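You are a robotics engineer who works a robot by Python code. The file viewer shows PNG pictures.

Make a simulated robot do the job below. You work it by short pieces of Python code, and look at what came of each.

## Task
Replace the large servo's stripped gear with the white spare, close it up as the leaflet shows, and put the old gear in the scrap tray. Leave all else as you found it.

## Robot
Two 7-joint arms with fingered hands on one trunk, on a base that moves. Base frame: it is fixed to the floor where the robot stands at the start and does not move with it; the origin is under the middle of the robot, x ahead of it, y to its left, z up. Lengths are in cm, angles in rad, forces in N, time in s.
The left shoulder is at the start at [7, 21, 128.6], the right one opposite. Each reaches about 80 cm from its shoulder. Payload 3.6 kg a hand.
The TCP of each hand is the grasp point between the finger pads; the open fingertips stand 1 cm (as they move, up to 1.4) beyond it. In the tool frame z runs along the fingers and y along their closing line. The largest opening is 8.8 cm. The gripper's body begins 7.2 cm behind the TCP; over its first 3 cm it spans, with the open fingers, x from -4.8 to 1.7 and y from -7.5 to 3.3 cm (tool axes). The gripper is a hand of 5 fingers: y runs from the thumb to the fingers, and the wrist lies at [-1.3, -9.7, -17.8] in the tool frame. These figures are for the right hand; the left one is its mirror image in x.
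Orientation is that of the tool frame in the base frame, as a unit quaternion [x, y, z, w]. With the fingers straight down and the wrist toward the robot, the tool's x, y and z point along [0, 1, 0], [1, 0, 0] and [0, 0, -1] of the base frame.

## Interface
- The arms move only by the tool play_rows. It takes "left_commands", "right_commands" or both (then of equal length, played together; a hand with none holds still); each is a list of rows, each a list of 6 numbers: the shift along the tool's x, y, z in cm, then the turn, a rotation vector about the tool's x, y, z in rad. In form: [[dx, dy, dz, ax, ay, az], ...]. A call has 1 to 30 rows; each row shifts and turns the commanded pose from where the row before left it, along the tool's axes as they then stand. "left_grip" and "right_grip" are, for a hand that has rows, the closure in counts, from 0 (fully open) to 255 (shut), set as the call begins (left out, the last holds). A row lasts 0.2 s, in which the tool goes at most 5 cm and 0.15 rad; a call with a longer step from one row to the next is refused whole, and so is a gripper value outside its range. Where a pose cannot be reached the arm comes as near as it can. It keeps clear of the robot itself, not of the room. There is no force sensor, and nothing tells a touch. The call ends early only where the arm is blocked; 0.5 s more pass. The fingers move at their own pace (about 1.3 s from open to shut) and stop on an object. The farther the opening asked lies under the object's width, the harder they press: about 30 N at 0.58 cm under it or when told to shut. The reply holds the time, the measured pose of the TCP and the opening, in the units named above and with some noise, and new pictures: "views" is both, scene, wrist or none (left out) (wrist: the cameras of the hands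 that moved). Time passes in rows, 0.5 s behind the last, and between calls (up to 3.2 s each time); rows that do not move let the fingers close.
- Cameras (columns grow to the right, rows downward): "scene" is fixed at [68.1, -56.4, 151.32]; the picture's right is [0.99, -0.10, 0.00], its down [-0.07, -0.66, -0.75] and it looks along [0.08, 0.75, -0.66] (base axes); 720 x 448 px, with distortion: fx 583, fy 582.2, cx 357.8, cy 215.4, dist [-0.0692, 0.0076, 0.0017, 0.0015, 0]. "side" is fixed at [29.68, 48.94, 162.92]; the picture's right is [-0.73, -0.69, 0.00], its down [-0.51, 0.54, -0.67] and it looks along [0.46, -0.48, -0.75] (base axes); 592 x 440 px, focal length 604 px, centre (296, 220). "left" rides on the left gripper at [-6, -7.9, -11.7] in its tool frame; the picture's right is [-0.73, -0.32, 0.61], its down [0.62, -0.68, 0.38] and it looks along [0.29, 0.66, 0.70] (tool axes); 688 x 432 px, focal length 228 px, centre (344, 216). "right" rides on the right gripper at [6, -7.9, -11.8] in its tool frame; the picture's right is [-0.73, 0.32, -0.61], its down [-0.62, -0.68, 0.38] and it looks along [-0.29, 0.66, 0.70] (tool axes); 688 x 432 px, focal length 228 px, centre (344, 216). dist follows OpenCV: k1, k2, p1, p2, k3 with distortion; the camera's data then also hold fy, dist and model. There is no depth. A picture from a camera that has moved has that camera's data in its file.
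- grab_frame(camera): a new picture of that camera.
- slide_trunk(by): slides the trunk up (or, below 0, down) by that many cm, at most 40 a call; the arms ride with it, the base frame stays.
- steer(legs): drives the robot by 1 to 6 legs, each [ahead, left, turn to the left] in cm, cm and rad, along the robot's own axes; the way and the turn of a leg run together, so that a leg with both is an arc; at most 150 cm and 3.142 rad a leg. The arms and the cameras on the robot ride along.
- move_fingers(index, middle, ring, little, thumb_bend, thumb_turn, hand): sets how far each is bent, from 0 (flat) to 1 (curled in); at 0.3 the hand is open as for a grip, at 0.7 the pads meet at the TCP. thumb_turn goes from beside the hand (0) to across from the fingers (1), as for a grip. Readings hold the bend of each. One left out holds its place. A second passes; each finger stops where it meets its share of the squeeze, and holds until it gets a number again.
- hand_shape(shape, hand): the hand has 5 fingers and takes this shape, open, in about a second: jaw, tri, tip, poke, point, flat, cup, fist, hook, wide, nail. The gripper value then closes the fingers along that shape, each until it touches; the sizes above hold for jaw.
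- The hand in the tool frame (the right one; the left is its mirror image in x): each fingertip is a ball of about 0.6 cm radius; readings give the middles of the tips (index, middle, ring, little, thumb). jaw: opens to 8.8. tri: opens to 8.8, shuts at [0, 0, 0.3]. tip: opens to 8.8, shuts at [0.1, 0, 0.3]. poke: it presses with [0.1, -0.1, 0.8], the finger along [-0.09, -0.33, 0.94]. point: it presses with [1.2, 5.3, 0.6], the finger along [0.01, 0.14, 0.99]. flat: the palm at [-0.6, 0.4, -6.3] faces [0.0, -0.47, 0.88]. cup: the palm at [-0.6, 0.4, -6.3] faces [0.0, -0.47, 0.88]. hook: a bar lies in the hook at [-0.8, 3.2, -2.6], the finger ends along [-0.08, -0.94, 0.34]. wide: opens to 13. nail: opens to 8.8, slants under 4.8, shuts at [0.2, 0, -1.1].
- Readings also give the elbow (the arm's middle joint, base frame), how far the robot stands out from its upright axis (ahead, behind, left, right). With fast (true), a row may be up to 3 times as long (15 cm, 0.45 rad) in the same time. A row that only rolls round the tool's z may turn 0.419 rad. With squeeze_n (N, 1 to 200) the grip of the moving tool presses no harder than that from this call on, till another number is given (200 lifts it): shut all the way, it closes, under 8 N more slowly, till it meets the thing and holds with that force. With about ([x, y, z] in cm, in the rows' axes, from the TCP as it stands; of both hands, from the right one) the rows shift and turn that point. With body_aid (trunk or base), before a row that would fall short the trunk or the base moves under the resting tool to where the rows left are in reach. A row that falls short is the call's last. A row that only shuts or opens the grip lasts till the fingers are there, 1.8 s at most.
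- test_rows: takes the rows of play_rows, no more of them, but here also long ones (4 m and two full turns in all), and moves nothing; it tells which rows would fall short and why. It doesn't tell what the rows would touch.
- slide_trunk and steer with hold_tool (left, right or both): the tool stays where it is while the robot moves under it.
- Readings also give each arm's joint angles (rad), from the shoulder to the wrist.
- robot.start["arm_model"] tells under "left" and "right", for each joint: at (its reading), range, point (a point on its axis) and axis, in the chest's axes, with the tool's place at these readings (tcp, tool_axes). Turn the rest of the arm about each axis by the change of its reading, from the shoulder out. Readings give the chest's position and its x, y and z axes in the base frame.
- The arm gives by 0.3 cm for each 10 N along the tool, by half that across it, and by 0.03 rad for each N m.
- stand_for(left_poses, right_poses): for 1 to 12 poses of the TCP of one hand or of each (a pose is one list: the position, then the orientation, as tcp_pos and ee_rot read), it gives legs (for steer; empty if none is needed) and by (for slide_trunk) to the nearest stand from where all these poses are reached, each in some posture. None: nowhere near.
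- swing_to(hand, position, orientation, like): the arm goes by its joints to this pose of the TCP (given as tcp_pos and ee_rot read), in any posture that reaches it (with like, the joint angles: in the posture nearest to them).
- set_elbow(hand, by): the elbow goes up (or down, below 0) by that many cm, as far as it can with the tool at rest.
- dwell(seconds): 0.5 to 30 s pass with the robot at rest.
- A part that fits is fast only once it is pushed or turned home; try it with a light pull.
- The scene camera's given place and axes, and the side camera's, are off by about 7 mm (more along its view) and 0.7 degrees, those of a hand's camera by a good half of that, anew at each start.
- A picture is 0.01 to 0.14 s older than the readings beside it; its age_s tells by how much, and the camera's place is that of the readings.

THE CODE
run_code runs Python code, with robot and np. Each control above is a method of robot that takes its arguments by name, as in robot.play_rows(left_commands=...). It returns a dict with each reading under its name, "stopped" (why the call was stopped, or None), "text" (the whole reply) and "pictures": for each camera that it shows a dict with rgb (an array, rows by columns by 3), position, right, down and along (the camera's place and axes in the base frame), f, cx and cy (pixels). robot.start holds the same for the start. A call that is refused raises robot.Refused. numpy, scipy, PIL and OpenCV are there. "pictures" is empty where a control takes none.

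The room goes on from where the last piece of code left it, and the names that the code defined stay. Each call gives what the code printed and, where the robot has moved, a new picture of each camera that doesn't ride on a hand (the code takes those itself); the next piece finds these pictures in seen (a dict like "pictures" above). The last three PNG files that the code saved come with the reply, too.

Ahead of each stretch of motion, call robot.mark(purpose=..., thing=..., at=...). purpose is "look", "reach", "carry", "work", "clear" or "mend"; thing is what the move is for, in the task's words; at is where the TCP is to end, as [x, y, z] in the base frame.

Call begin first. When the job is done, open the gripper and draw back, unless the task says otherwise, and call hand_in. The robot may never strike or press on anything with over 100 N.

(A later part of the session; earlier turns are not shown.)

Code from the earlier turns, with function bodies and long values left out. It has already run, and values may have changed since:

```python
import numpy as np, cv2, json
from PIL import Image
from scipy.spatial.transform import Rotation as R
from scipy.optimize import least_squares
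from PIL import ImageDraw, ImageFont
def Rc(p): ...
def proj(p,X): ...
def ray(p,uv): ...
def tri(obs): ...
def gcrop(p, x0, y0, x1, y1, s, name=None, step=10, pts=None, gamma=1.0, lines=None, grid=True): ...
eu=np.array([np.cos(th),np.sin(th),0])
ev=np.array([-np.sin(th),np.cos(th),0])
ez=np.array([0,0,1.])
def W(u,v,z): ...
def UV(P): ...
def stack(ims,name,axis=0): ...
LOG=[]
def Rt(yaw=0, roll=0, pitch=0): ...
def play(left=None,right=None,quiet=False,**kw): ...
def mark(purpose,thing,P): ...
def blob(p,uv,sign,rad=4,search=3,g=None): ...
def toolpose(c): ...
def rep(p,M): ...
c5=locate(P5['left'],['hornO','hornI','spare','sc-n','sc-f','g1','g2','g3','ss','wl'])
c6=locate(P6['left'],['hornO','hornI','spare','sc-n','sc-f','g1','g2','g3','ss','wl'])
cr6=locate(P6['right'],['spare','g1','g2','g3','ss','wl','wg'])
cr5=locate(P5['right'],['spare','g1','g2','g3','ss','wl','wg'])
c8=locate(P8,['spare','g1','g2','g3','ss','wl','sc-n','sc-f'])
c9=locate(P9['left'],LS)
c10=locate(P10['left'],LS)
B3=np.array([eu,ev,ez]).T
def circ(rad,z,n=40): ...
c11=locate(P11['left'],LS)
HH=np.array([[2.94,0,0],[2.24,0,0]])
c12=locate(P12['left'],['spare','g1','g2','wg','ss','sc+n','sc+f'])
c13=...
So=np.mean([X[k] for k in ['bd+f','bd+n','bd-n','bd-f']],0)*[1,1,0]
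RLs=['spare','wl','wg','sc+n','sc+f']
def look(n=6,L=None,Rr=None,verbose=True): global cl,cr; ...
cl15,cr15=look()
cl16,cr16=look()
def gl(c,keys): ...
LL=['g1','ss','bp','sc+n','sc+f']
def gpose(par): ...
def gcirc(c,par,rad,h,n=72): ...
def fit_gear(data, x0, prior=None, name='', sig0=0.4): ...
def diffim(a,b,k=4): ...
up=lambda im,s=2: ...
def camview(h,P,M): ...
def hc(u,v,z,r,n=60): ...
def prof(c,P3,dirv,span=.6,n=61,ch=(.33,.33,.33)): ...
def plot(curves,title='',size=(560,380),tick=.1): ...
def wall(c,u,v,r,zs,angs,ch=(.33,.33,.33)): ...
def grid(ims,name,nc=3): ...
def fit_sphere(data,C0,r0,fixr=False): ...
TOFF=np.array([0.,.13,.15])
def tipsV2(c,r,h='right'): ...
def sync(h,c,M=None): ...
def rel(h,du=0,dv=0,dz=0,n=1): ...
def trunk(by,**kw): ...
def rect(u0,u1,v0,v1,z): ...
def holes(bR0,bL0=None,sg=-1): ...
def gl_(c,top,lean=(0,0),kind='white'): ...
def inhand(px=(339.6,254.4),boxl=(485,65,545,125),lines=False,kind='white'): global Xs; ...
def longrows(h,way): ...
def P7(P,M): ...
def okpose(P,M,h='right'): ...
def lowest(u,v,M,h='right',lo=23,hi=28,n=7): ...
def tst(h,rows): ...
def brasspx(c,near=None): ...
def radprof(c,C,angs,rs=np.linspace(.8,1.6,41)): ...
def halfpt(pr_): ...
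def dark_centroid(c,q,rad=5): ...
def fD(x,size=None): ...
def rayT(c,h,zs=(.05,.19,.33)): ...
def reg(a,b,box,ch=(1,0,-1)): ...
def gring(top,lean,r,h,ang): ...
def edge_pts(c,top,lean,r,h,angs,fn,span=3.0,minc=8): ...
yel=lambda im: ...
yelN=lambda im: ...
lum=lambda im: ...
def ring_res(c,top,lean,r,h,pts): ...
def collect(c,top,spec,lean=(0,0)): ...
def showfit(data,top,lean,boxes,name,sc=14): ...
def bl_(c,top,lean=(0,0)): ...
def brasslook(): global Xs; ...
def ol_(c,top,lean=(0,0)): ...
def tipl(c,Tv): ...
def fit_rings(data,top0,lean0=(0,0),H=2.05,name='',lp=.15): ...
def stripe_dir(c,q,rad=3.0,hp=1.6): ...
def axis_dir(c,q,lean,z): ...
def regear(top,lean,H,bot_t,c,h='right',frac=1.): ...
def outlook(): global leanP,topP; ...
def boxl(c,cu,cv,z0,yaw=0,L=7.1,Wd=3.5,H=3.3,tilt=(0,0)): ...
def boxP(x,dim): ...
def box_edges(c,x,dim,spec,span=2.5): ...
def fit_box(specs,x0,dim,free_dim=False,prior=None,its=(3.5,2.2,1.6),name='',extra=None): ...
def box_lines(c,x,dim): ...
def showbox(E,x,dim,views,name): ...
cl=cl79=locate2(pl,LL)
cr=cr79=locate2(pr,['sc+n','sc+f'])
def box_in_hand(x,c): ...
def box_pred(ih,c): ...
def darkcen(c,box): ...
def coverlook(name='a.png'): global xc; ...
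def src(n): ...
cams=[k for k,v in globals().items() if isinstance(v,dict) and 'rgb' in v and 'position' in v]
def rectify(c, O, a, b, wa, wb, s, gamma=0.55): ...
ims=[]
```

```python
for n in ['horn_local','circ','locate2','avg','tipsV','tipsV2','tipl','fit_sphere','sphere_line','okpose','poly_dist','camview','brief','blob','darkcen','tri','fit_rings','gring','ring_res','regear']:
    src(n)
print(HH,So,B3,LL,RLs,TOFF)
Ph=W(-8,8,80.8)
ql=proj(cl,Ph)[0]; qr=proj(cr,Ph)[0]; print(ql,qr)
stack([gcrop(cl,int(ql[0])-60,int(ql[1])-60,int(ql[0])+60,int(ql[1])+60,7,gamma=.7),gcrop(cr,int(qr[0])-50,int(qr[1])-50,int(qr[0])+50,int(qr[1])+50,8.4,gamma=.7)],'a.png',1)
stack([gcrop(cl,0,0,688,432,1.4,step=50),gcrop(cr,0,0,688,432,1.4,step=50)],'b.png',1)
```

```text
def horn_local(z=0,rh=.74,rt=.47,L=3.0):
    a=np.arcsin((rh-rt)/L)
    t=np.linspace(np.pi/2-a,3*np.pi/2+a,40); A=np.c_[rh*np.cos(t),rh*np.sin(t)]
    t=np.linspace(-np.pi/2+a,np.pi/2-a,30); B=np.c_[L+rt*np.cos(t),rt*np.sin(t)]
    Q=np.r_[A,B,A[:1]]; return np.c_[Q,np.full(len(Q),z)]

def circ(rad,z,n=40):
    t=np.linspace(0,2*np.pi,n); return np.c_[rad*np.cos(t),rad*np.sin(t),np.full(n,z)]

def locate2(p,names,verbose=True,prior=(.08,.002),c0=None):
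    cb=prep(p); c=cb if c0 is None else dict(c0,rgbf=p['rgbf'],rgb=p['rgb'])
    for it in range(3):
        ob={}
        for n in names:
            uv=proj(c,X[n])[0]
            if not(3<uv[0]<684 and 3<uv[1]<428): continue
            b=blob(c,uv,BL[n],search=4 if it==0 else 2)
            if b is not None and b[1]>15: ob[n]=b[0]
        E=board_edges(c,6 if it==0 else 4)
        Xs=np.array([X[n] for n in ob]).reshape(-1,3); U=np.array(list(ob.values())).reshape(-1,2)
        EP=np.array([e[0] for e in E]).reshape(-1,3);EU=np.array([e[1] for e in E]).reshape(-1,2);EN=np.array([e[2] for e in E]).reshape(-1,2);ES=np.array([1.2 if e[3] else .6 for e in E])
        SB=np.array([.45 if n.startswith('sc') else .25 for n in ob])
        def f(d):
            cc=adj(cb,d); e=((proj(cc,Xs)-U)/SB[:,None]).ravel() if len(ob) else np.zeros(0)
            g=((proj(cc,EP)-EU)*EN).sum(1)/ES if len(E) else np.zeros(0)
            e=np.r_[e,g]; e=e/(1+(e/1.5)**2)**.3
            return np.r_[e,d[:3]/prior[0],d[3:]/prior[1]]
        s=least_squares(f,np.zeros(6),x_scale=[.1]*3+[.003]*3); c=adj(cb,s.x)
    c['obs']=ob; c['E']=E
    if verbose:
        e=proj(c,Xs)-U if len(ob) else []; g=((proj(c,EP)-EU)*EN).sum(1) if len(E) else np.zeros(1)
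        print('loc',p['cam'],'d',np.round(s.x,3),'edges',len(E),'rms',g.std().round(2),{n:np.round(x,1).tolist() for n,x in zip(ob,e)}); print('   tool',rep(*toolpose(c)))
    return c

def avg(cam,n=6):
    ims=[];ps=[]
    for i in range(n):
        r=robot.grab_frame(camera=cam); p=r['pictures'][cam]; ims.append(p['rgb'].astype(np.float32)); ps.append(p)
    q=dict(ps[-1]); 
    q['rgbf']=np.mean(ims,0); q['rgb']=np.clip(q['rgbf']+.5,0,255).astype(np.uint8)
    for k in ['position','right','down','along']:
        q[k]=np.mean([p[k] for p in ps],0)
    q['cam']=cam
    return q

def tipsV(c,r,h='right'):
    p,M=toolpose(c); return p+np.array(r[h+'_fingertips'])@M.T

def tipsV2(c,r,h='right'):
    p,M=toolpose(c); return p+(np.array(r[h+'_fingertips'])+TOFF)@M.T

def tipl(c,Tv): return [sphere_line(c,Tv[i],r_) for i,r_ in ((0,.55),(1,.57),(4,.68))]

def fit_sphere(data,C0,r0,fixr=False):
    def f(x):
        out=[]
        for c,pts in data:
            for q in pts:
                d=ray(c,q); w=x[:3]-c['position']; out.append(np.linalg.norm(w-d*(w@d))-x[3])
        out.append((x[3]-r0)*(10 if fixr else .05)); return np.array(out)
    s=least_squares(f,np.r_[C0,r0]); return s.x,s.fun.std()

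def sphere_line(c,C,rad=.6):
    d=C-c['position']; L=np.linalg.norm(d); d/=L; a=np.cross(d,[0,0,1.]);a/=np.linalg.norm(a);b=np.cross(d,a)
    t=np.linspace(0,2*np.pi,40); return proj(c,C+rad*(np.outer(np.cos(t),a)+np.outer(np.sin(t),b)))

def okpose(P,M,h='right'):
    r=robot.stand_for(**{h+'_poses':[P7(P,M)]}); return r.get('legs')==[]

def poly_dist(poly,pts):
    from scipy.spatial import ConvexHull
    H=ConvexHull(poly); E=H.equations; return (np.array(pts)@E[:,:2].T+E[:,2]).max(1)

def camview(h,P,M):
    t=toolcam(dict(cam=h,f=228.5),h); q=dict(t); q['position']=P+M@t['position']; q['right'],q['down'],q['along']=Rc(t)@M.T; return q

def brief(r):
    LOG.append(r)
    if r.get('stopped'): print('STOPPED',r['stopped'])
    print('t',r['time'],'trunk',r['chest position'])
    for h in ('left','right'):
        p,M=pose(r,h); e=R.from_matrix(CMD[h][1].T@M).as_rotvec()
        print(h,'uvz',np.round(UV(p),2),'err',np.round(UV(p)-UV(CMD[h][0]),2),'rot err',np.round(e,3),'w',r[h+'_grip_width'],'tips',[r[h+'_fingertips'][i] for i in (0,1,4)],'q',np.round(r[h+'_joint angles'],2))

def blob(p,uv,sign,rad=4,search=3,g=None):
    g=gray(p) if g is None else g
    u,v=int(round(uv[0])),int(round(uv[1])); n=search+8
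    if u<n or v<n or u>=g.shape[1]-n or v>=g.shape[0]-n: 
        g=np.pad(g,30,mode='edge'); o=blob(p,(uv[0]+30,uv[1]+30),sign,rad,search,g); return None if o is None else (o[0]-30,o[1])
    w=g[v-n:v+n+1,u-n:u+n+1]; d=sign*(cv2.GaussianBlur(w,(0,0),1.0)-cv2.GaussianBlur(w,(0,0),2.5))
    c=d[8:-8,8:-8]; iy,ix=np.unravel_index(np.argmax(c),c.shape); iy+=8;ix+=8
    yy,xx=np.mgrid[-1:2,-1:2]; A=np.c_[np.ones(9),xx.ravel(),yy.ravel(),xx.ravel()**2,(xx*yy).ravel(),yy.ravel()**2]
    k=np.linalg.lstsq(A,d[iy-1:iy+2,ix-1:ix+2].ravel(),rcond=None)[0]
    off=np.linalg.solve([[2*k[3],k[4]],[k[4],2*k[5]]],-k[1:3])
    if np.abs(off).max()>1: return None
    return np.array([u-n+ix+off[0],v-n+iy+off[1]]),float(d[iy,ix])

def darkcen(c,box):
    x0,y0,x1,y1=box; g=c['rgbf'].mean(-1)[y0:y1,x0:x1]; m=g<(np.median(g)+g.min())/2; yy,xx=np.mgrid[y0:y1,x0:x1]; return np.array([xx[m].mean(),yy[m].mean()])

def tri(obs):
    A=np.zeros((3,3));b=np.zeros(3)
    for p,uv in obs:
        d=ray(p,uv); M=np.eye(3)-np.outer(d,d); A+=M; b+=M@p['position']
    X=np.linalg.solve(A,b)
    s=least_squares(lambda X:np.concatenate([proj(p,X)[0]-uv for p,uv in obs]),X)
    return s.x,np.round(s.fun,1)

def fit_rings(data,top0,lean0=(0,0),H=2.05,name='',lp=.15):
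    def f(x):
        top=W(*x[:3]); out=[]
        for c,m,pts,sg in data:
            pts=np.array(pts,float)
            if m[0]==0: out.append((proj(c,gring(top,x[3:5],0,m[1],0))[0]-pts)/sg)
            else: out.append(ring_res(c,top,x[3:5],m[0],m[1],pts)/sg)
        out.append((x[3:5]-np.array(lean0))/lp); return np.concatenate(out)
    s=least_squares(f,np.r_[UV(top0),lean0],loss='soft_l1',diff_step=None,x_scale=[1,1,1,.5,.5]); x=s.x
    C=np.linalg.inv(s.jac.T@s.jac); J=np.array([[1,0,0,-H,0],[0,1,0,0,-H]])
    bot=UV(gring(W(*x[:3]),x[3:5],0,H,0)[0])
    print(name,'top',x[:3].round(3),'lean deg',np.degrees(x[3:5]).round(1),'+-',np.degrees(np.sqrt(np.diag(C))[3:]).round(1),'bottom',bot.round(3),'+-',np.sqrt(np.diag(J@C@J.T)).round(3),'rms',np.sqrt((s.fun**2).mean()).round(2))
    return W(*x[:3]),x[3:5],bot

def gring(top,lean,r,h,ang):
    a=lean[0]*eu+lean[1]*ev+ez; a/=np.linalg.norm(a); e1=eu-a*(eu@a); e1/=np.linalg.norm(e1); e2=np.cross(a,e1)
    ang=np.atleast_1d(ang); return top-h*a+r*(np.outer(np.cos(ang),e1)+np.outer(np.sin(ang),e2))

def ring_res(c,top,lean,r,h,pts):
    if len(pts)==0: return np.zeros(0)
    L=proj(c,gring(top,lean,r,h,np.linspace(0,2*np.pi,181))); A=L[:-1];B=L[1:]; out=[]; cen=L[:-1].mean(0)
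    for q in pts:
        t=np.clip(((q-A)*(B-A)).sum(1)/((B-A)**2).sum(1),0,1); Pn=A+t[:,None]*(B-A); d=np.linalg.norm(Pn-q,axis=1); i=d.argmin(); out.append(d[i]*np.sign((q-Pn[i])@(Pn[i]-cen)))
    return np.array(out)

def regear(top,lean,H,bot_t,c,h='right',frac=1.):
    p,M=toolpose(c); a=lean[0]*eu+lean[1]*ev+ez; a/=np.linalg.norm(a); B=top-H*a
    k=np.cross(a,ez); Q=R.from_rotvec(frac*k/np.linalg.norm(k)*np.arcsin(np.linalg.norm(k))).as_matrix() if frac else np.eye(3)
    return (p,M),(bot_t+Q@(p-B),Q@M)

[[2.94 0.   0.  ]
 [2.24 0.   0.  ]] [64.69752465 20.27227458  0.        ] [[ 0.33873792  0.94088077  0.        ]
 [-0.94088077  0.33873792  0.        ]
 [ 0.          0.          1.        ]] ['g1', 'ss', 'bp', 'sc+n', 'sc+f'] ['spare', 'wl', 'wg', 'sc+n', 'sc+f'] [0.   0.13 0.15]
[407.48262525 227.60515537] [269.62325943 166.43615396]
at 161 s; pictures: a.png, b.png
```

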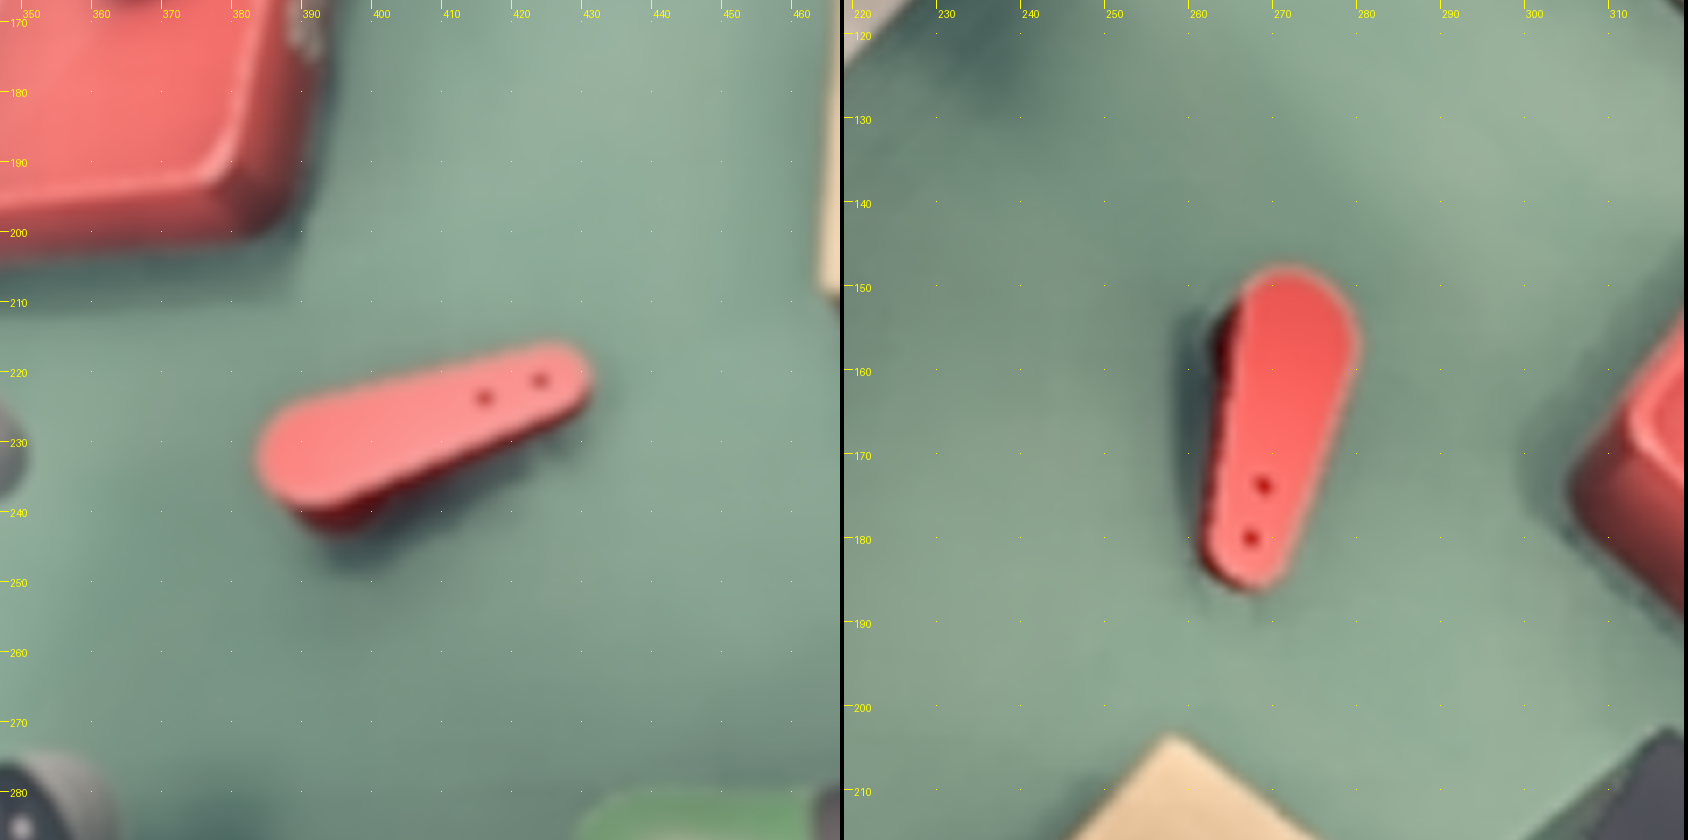

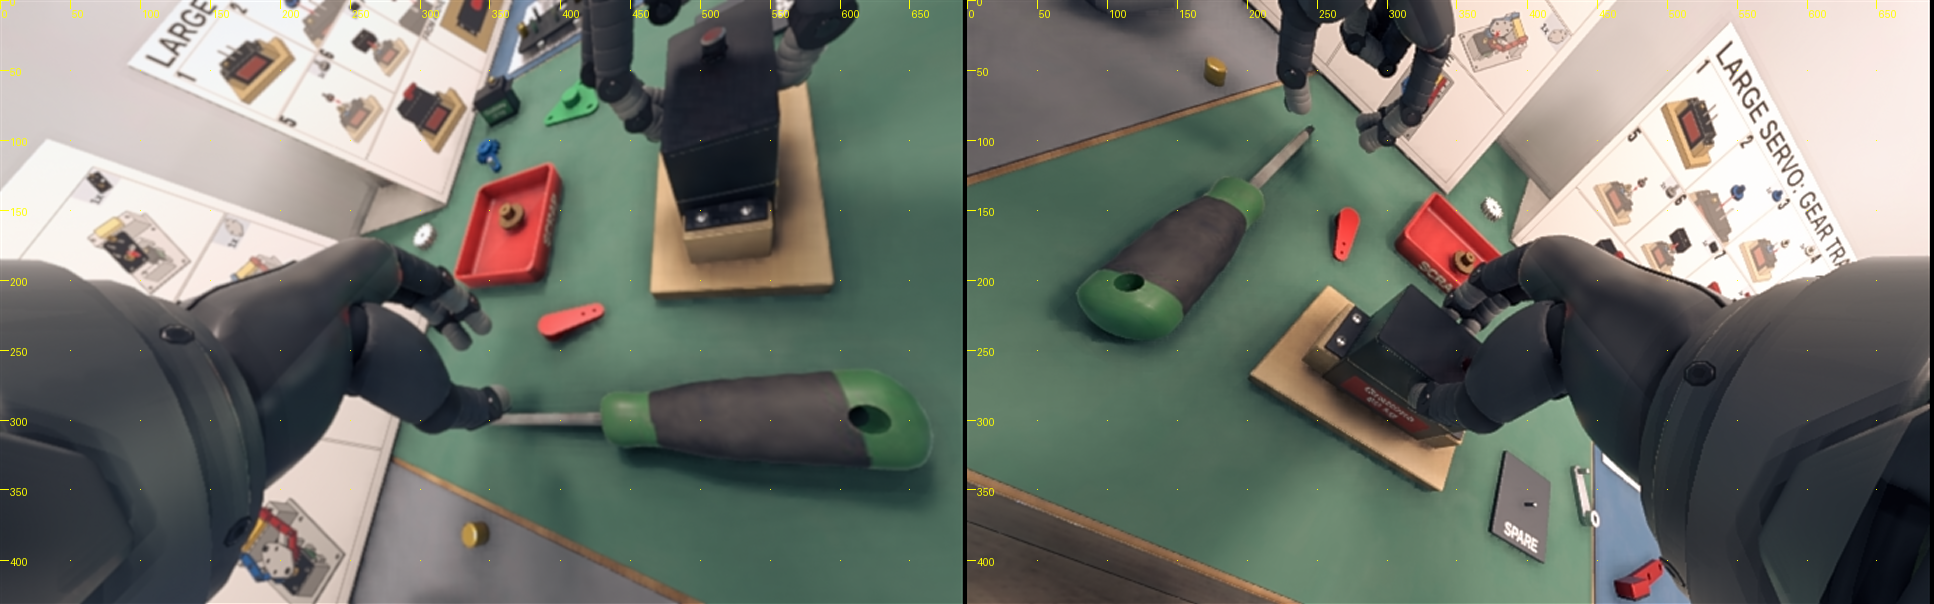

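```python
from scipy.ndimage import map_coordinates
def hR(par): return R.from_euler('ZYX',par[3:6]).as_matrix()   # yaw, pitch(tip down +), roll
def hP(L,par): return So+(np.atleast_2d(L)@hR(par).T+par[:3])@B3.T
def houtline(dim,z=0,n=(16,10,12)):
    rh,rt,L=dim; a=np.arcsin((rh-rt)/L); P=[];N=[]
    for t in np.linspace(np.pi/2-a,3*np.pi/2+a,n[0]): P.append([rh*np.cos(t),rh*np.sin(t),z]);N.append([np.cos(t),np.sin(t),0])
    nn=np.array([np.sin(a),-np.cos(a),0]); A=nn*rh; B=np.array([L,0,0])+nn*rt
    for s in np.linspace(0,1,n[1]+2)[1:-1]: P.append(A+(B-A)*s+[0,0,z]);N.append(nn)
    for t in np.linspace(-np.pi/2+a,np.pi/2-a,n[2]): P.append([L+rt*np.cos(t),rt*np.sin(t),z]);N.append([np.cos(t),np.sin(t),0])
    nn=np.array([np.sin(a),np.cos(a),0]); A=nn*rh; B=np.array([L,0,0])+nn*rt
    for s in np.linspace(1,0,n[1]+2)[1:-1]: P.append(A+(B-A)*s+[0,0,z]);N.append(nn)
    return np.array(P),np.array(N)
DIMH=np.array([.74,.47,3.0])
def hedges(c,par,dim,w,mask=None,thr=14):
    P,N=houtline(dim); q=proj(c,hP(P,par)); q2=proj(c,hP(P+.05*np.c_[-N[:,1],N[:,0],N[:,2]],par)); t=q2-q; t/=np.linalg.norm(t,axis=1)[:,None]
    n=np.c_[t[:,1],-t[:,0]]; o=proj(c,hP(P+.05*N,par))-q; n*=np.sign((n*o).sum(1))[:,None]
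    im=c['rgbf']; out=[]; s=np.arange(-w-1,w+1.01,.25)
    for i in range(len(P)):
        if mask is not None and not mask(P[i]): continue
        pts=q[i]+s[:,None]*n[i]
        if pts.min()<1 or pts[:,0].max()>686 or pts[:,1].max()>430: continue
        pr=np.mean([map_coordinates(im[...,0],(pts+k*t[i])[:,::-1].T,order=3,prefilter=False) for k in(-.7,0,.7)],0)
        g=-(pr[4:]-pr[:-4]); sg=s[2:-2]; j=g[2:-2].argmax()+2
        if g[j]<thr or j in(2,len(g)-3): continue
        pin=q[i]+(sg[j]-2)*n[i]; col=im[int(round(pin[1])),int(round(pin[0]))]
        if col[0]<1.35*col[1]: continue
        d=(g[j-1]-g[j+1])/(2*(g[j-1]-2*g[j]+g[j+1]))*.25
        out.append((i,q[i]+(sg[j]+d)*n[i],n[i]))
    return out
def hfit(cs,par0,dim=None,free=False,its=(4,2.5,1.5),masks=None,holes=True,prior=None,name='horn',hs=(1,1)):
    dim=DIMH.copy() if dim is None else dim; par=np.array(par0,float); masks=masks or [None]*len(cs)
    for w in its:
        E=[hedges(c,par,dim,w,m) for c,m in zip(cs,masks)]
        H=[]
        if holes and w<=2.5:
            for k,c in enumerate(cs):
                if not hs[k]: continue
                for i in (0,1):
                    q=proj(c,hP(HH[i],par))[0]
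                    if not(4<q[0]<684 and 4<q[1]<428): continue
                    b=blob(c,q,-1,search=2)
                    if b is not None and b[1]>5 and np.linalg.norm(b[0]-q)<2.5: H.append((c,i,b[0]))
        def f(x):
            d=x[6:9] if free else dim; P,_=houtline(d); r=[]
            for c,e in zip(cs,E):
                if e: r.append(((proj(c,hP(P[[a[0] for a in e]],x))-np.array([a[1] for a in e]))*np.array([a[2] for a in e])).sum(1)/.4)
            for c,i,q in H: r.append((proj(c,hP(HH[i],x))[0]-q)/.2)
            if prior is not None: r.append((x[:6]-prior[0])/prior[1])
            return np.concatenate(r)
        s=least_squares(f,np.r_[par,dim] if free else par,loss='soft_l1'); par=s.x[:6]
        if free: dim=s.x[6:9]
    sd=np.sqrt(np.diag(np.linalg.inv(s.jac.T@s.jac)))
    print(name,par[:3].round(3),'yaw,pitch,roll',np.degrees(par[3:]).round(1),'sd',sd[:3].round(3),np.degrees(sd[3:6]).round(1),'n',[len(e) for e in E],len(H),'rms',np.sqrt((s.fun**2).mean()).round(2),'dim',dim.round(3),'bore',UV(hP([0,0,-1.15],par)[0]).round(3))
    return (par,dim) if free else par
def hl(c,par,dim=None,rb=.6):
    dim=DIMH if dim is None else dim
    A=houtline(dim)[0]; B=houtline(dim,-.5)[0]
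    return [proj(c,hP(np.r_[A,A[:1]],par)),proj(c,hP(np.r_[B,B[:1]],par)),proj(c,hP(circ(rb,-1.15),par))]
def hshow(cs,par,name,half=40,dim=None,rb=.6,extra=None,gamma=.7,lines=True):
    ims=[]
    for k,c in enumerate(cs):
        q=proj(c,hP([1.2,0,-.4],par))[0]; d=np.linalg.norm(hP([1.2,0,0],par)[0]-c['position']); hf=int(half*18/d)
        ims.append(gcrop(c,int(q[0])-hf,int(q[1])-hf,int(q[0])+hf,int(q[1])+hf,min(900,1900/len(cs))/(2*hf),gamma=gamma,lines=(hl(c,par,dim,rb) if lines else [])+(extra[k] if extra else [])))
    stack(ims,name,1)
look(14,Rr=['sc+n','sc+f','wl'])
ph,dm=hfit([cl,cr],[-8.65,9.25,81.2,np.radians(-62),np.radians(14),0],free=True)
ph=hfit([cl,cr],ph)
hshow([cl,cr],ph,'a.png')
# reference: seated horn
for cs in ([c5,cr5],[c6,cr6]):
    pr_=hfit(cs,[1.07,0,89.2,0,0,0],name='ref')
hshow([c5,cr5],pr_,'b.png')
```

```text
loc left d [-0.061 -0.045  0.013  0.001 -0.001  0.001] edges 65 rms 0.24 {'g1': [0.0, 0.0], 'ss': [-0.2, 0.2], 'bp': [0.2, 0.4], 'sc+n': [0.8, -0.3], 'sc+f': [0.3, 0.1]}
   tool uvz [-12.424   9.674  86.73 ] rot [ 0.0006 -0.0047  0.8696]
loc right d [-0.01  -0.041 -0.036  0.     0.    -0.   ] edges 62 rms 0.44 {'sc+n': [-0.2, -0.2], 'sc+f': [-0.7, -0.5], 'wl': [-0.1, -0.0]}
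   tool uvz [-0.076 -0.098 87.185] rot [-0.0339 -0.0011  0.0024]
horn [-8.509  9.293 81.127] yaw,pitch,roll [-64.4  13.2   0.5] sd [0.013 0.018 0.03 ] [0.5 0.8 2.7] n [48, 48] 4 rms 0.39 dim [0.755 0.483 3.008] bore [-8.613  9.534 80.007]
horn [-8.519  9.274 81.154] yaw,pitch,roll [-64.   14.    3.6] sd [0.01  0.016 0.024] [0.4 0.6 1.4] n [48, 48] 4 rms 0.43 dim [0.74 0.47 3.  ] bore [-8.575  9.555 80.041]
ref [ 1.019  0.007 89.117] yaw,pitch,roll [-0.5 -1.3  2.2] sd [0.015 0.019 0.028] [0.3 0.4 0.9] n [38, 20] 4 rms 0.74 dim [0.74 0.47 3.  ] bore [ 1.045  0.05  87.968]
Traceback (most recent call last):
  File "code163", line 71, in <module>
    pr_=hfit(cs,[1.07,0,89.2,0,0,0],name='ref')
  File "code163", line 52, in hfit
    sd=np.sqrt(np.diag(np.linalg.inv(s.jac.T@s.jac)))
                       ~~~~~~~~~~~~~^^^^^^^^^^^^^^^
numpy.linalg.LinAlgError: Singular matrix
at 161 s; pictures: a.png
```

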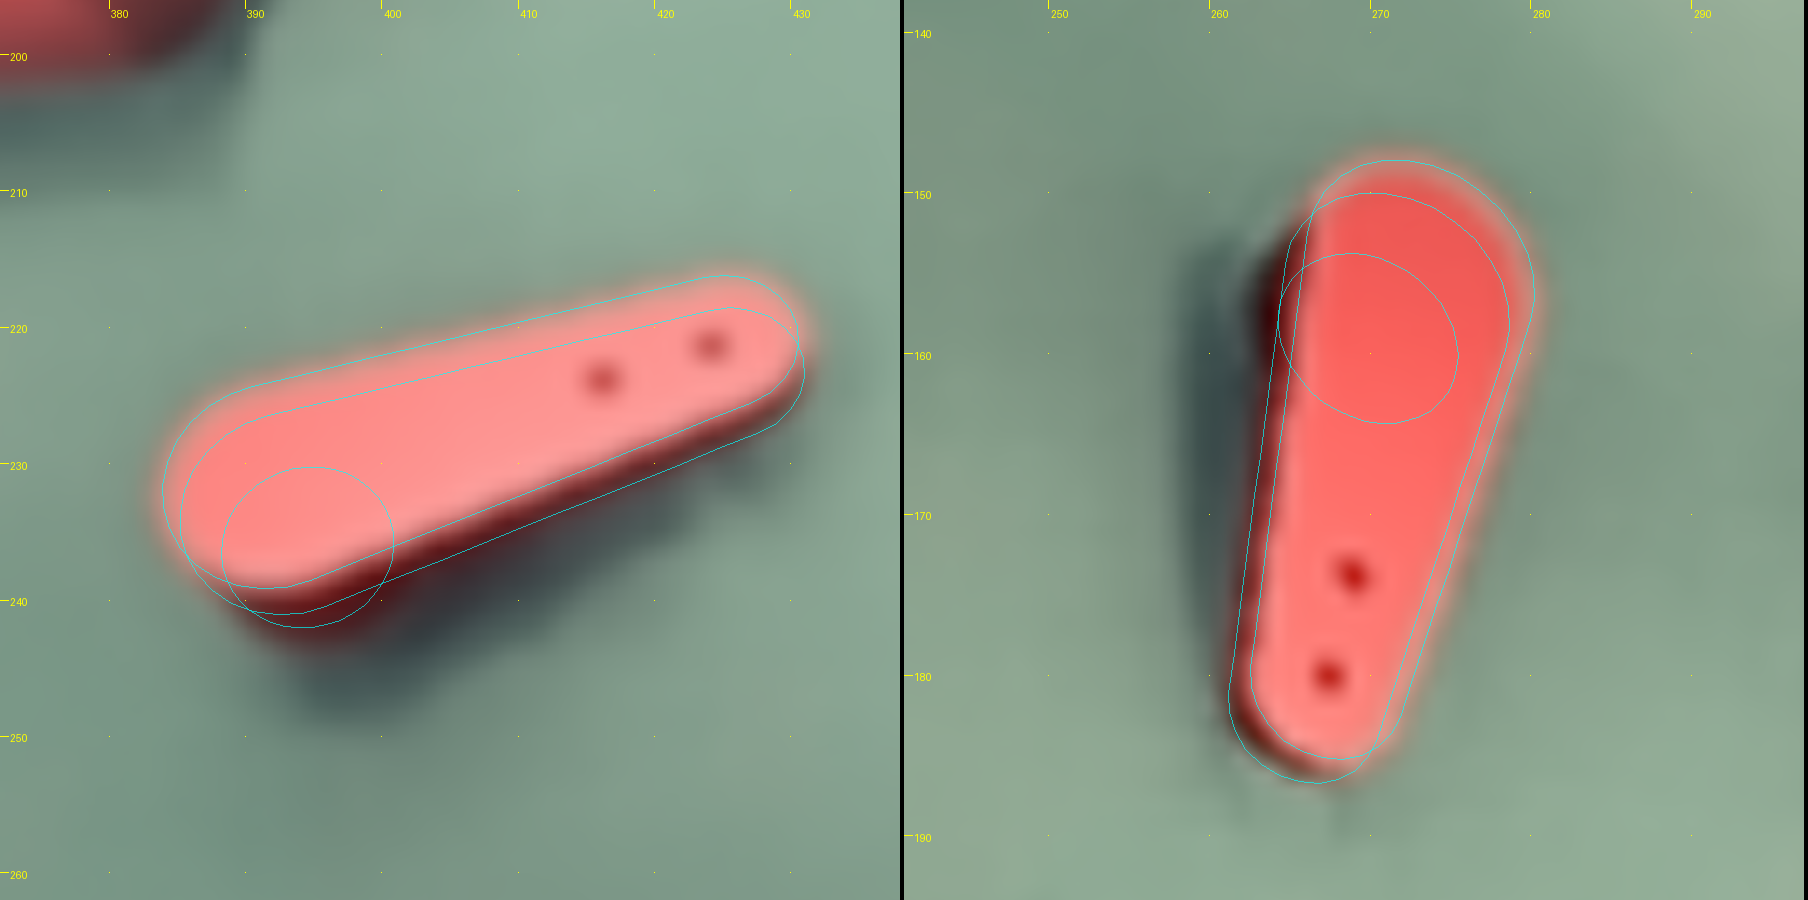

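```python
DIMH=dm.copy(); ph=hfit([cl,cr],ph); PH0=ph.copy()
r=LOG[-1]
Tv=tipsV2(cl,r,'left'); print([UV(Tv[i]).round(2) for i in (0,1,4)])
stack([gcrop(cl,295,195,385,310,7.5,gamma=.55,lines=tipl(cl,Tv)),gcrop(cr,215,35,335,125,9,gamma=.55,lines=tipl(cr,Tv))],'a.png',1)
ims=[]
for c in (c8,c9,c10,c11):
    ims.append(gcrop(c,300,205,400,305,4.7,gamma=.6))
ims2=[]
for c in (c12,c13):
    ims2.append(gcrop(c,300,205,400,305,4.7,gamma=.6))
stack(ims,'t1.png',1); stack(ims2,'t2.png',1); stack([Image.open('t1.png'),Image.open('t2.png')],'b.png',0)
import os; os.remove('t1.png'); os.remove('t2.png')
for k in ('c8','c9','c10','c11','c12','c13'): print(k,rep(*toolpose(globals()[k])))
```

```text
horn [-8.509  9.293 81.127] yaw,pitch,roll [-64.4  13.2   0.5] sd [0.01  0.015 0.023] [0.4 0.6 1.2] n [48, 48] 4 rms 0.39 dim [0.755 0.483 3.008] bore [-8.613  9.534 80.007]
[array([-10.3 ,  10.51,  86.19]), array([-11.26,  11.61,  86.28]), array([-14.02,   8.31,  86.4 ])]
c8 uvz [ 1.35   0.028 88.935] rot [-0.0027  0.003   0.006 ]
c9 uvz [ 1.346 -0.03  88.869] rot [-0.0008  0.0024  0.0054]
c10 uvz [ 1.336  0.047 89.197] rot [-0.0023  0.0022  0.0054]
c11 uvz [ 1.423  0.091 91.457] rot [-0.0018  0.0047  0.004 ]
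c12 uvz [-12.673   9.551  88.515] rot [0.005  0.0016 0.8724]
c13 uvz [-8.822  8.629 81.013] rot [-0.0721  0.151   0.8742]
at 161 s; pictures: a.png, b.png
```

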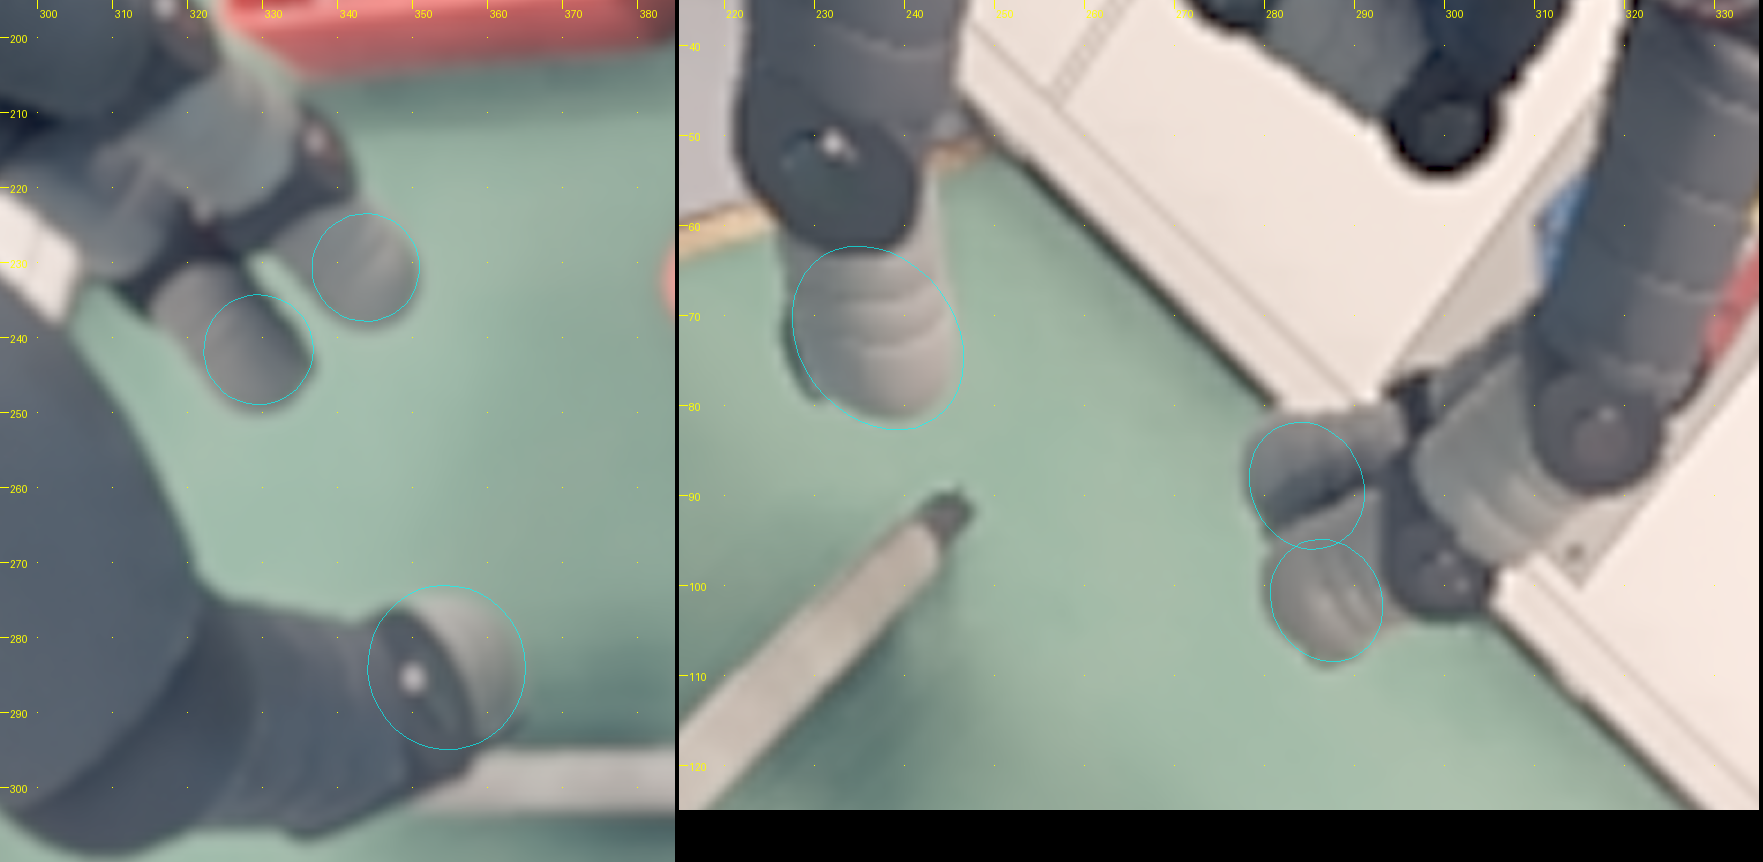

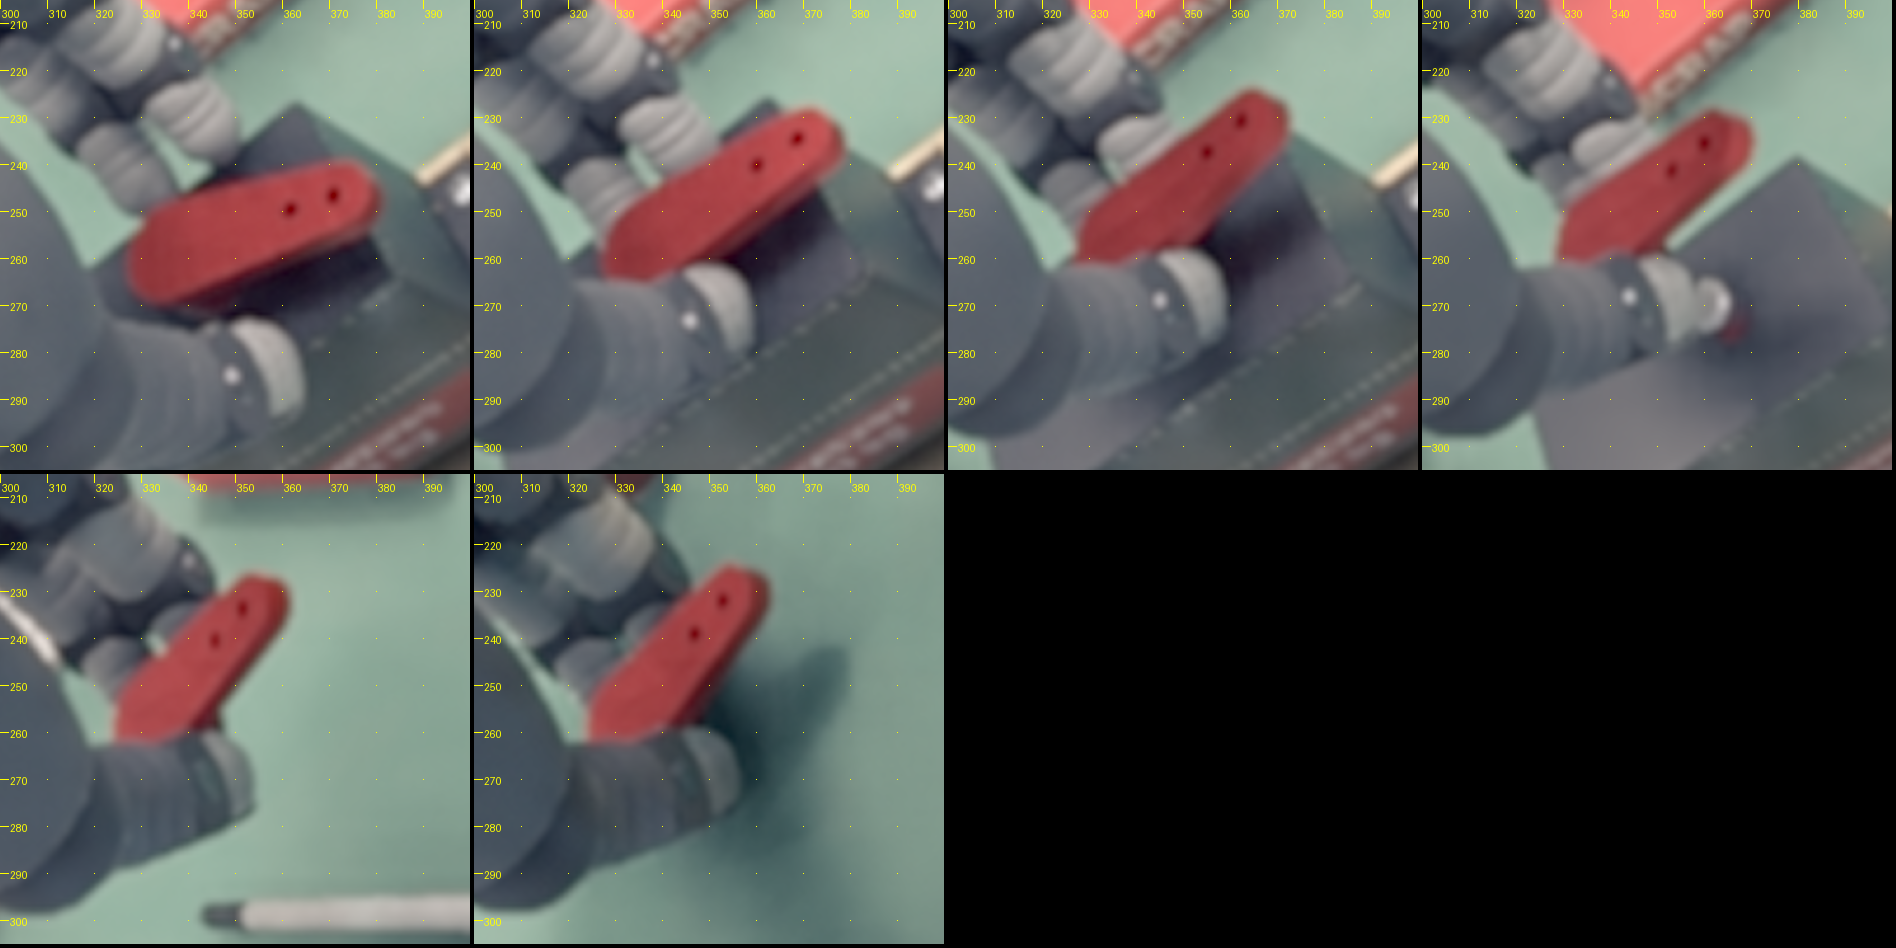

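```python
p,M=toolpose(cl)
for a,b in (((337,213.5),(300,98)),((317,196),(318,83))):
    X_,e=tri([(cl,np.array(a,float)),(cr,np.array(b,float))]); print('joint',(M.T@(X_-p)).round(2),e)
# joint centres taken on the index plane x=-0.73-0.55 from right cam only
for b in ((300,98),(317,83),(311,38),(324,38)):
    d=M.T@ray(cr,np.array(b,float)); o=M.T@(cr['position']-p); t=(-1.28-o[0])/d[0]; print(b,(o+t*d).round(2))
ims=[]
for c in (cl,cr):
    I=rectify(c,W(-16,16,82),eu,-ev,14,14,65,gamma=.7); D=ImageDraw.Draw(I)
    for u in range(-16,-1): D.text(((u+16)*65,2),str(u),fill=(255,255,0)); 
    for v in range(3,16): D.text((2,(16-v)*65),str(v),fill=(255,255,0))
    for u in range(-16,-1):
        for v in range(3,16): D.ellipse([(u+16)*65-1,(16-v)*65-1,(u+16)*65+1,(16-v)*65+1],fill=(255,255,0))
    ims.append(I)
stack(ims,'a.png',1)
for k in ('left_fingertips','left_elbow'):
    print(k,r.get(k))
print(r.keys())
for q in LOG:
    if q['time']<32: print(q['time'],q['left_grip_width'],[q['left_fingertips'][i] for i in (0,1,4)])
```

```text
joint [-1.44  2.62 -0.85] [ 0.2  0.2  0.4 -0.1]
joint [-1.49  3.19 -2.83] [ 0.2  0.2  0.3 -0.1]
(300, 98) [-1.28  2.69 -0.71]
(317, 83) [-1.28  3.23 -2.65]
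(311, 38) [-1.28  0.98 -5.33]
(324, 38) [-1.28  1.77 -5.8 ]
left_fingertips [[-0.73, 2.03, 0.4], [0.73, 2.01, 0.3], [2.05, -0.49, -4.7], [2.98, -0.7, -5.23], [-0.01, -2.23, 0.18]]
left_elbow [34.44, 44.42, 116.36]
dict_keys(['stopped', 'text', 'time', 'left_tcp_pos', 'left_ee_rot', 'left_grip_width', 'left_shape', 'left_bend', 'left_fingertips', 'left_joint angles', 'left_elbow', 'right_tcp_pos', 'right_ee_rot', 'right_grip_width', 'right_shape', 'right_bend', 'right_fingertips', 'right_joint angles', 'right_elbow', "right joints allow a turn about the tool's z of", 'trunk travel left (down, up)', 'robot x, y, heading', 'stands out', 'chest position', 'chest axes', 'pictures'])
2.1 8.76 [[-0.46, 4.88, 0.23], [0.93, 5.01, 0.32], [-0.06, -5.02, 0.11]]
5.5 8.62 [[-0.74, 4.85, 0.23], [0.72, 4.99, 0.27], [-0.06, -5.02, 0.11]]
6.4 3.92 [[-0.68, 2.52, 0.41], [0.73, 2.32, 0.31], [-0.03, -2.64, 0.35]]
8.3 3.12 [[-0.73, 2.18, 0.38], [0.69, 2.21, 0.31], [0.04, -2.32, 0.31]]
12.1 3.11 [[-0.73, 2.18, 0.38], [0.69, 2.21, 0.31], [0.04, -2.32, 0.31]]
15.1 3.11 [[-0.73, 2.18, 0.38], [0.69, 2.21, 0.31], [0.04, -2.32, 0.31]]
16.5 0.72 [[-0.78, 0.72, 0.38], [0.78, 0.82, 0.23], [0.11, -1.06, 0.14]]
18.4 0.53 [[-0.88, 0.82, 0.35], [0.84, 0.68, 0.25], [-0.15, -1.09, 0.24]]
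20.9 2.74 [[-0.72, 2.02, 0.35], [0.66, 1.88, 0.33], [0.03, -2.09, 0.24]]
20.9 2.74 [[-0.72, 2.02, 0.35], [0.66, 1.88, 0.33], [0.03, -2.09, 0.24]]
22.2 1.74 [[-0.69, 1.54, 0.22], [0.69, 0.97, 0.31], [0.05, -1.22, 0.2]]
23.5 1.25 [[-0.66, 1.0, 0.23], [0.69, 0.97, 0.31], [-0.2, -0.91, 0.19]]
25.2 0.95 [[-0.73, 0.78, 0.1], [0.25, 0.96, 0.44], [0.14, -0.98, 0.14]]
29.5 1.08 [[-0.73, 0.78, 0.1], [0.86, 1.03, 0.27], [0.21, -0.94, 0.05]]
31.5 1.14 [[-0.73, 0.78, 0.1], [0.94, 1.01, 0.16], [0.15, -0.94, 0.1]]
at 161 s; pictures: a.png
```

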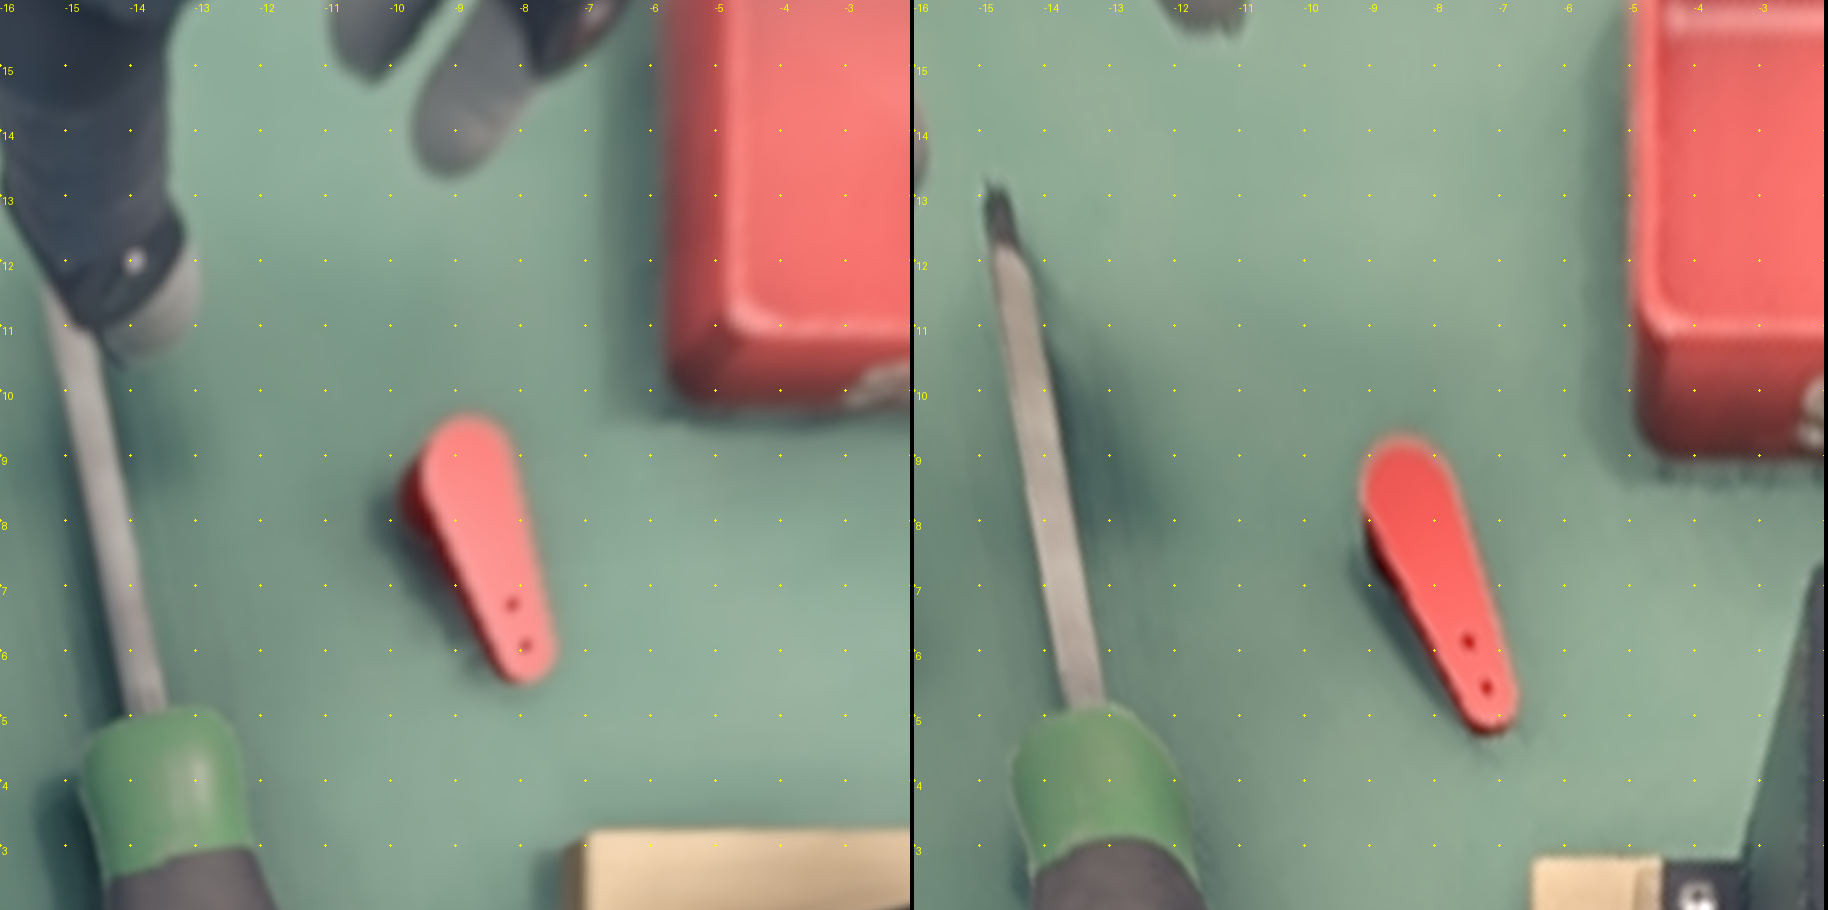

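```python
def tipsT(w):
    return np.array([[-.72,w/2+.53,.33],[.71,w/2+.51,.31],[0,-w/2-.73,.21]])+TOFF
RAD=np.array([.55,.57,.68])
def inhorn(P,par): return (UVm(P)-par[:3])@hR(par)
def UVm(P): return (np.atleast_2d(P)-So)@B3
def horn_grip(par,s=.58,depth=.19,roll=.16,pitch=-.05,dy=-.045):
    M=Rt(par[3]+dy,roll,pitch)
    C=hP([s,0,-depth],par)[0]
    T=tipsT(1.3); mid=np.array([0,.1,(T[0,2]+T[1,2])/4+T[2,2]/2])
    return C-M@mid,M
PG,MG=horn_grip(ph)
print(rep(PG,MG))
for w in (2.5,1.3):
    T=PG+tipsT(w)@MG.T; print(w,'in horn',inhorn(T,ph).round(2).tolist(),'above mat',(T[:,2]-80-RAD).round(2))
sync('left',cl); 
hov=PG+1.8*ez
print(tst('left',longrows('left',[(hov,MG),(PG,MG)])))
# placing pose: horn level along +u on the shaft
def carry_pose(par,P,M,par2):
    Q=B3@hR(par2)@hR(par).T@B3.T; return hP([0,0,0],par2)[0]+Q@(P-hP([0,0,0],par)[0]),Q@M
PHS=np.array([1.08,0,89.15,0,0,0])
PP_,MP_=carry_pose(ph,PG,MG,PHS); print(rep(PP_,MP_))
print(okpose(PP_,MP_,'left'),okpose(PP_+2*ez,MP_,'left'))
print(robot.test_rows(left_commands=longrows('left',[(hov,MG),(PG,MG),(PG+10*ez,MG),(PP_+2*ez,MP_),(PP_-.7*ez,MP_)]))['text'][:600])
print(r['left_joint angles'],[ (j['range']) for j in robot.start['arm_model']['left']['joints']] if 'joints' in robot.start['arm_model']['left'] else robot.start['arm_model']['left'])
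```

```text
uvz [-8.368  8.716 81.214] rot [-0.1377  0.1122  1.1707]
2.5 in horn [[1.38, 1.78, -0.11], [-0.05, 1.82, -0.19], [0.5, -1.95, -0.23]] above mat [0.17 0.4  0.09]
1.3 in horn [[1.35, 1.18, -0.14], [-0.08, 1.22, -0.22], [0.52, -1.35, -0.2]] above mat [0.14 0.37 0.12]
every row is in reach
uvz [ 1.626 -0.12  89.368] rot [-0.0494 -0.0713  0.0421]
True True
left hand would fall short: row 4, 5 (row 4: the arm would meet the other arm; short by 6.9 cm and 0.593 rad; the last pose is in reach with the trunk moved by -15.0 cm; with body_aid the robot looks for a place from which the rows are in reach)
left fingertips at the last pose, as now bent (base frame): [[67.1, 18.6, 88.4], [66.6, 20.0, 88.4], [63.5, 20.8, 93.2], [63.0, 21.6, 93.6], [62.8, 18.0, 88.4]]
[1.501, 0.784, -1.918, 1.37, 1.922, -0.567, -0.501] {'at': [-0.55309, 1.30708, 0.31329, 2.4679, 0.74822, -1.14598, 0.88366], 'range': [[-1.15192, 2.96706], [-0.40143, 2.56563], [-2.56563, 2.56563], [0.03491, 2.51327], [-2.86234, 2.86234], [-1.41372, 1.41372], [-3.00197, 3.00197]], 'point': [[6.7, 14.09, 0.05], [6.7, 20.88, 0.05], [5.45, 29.77, -1.98], [5.33, 50.74, -7.44], [13.89, 46.11, -8.21], [27.95, 32.17, -7.8], [31.27, 32.17, -12.18]], 'axis': [[0.0, -1.0, -0.0011], [0.8521, 0.0006, -0.5234], [0.1364, -0.9657, 0.221], [-0.2181, -0.2469, -0.9442], [-0.7095, 0.7044, -0.0203], [-0.6157, -0.6337, -0.4682], [-0.6047, -0.001, 0.7965]], 'slides': [False, False, False, False, False, False, False], 'tcp': [37.7, 30.93, -25.55], 'tool_axes': [[0.0, 1.0, 0.0013], [1.0, 0.0, 0.0036], [0.0036, 0.0013, -1.0]]}
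at 161 s; pictures: scene, side
```

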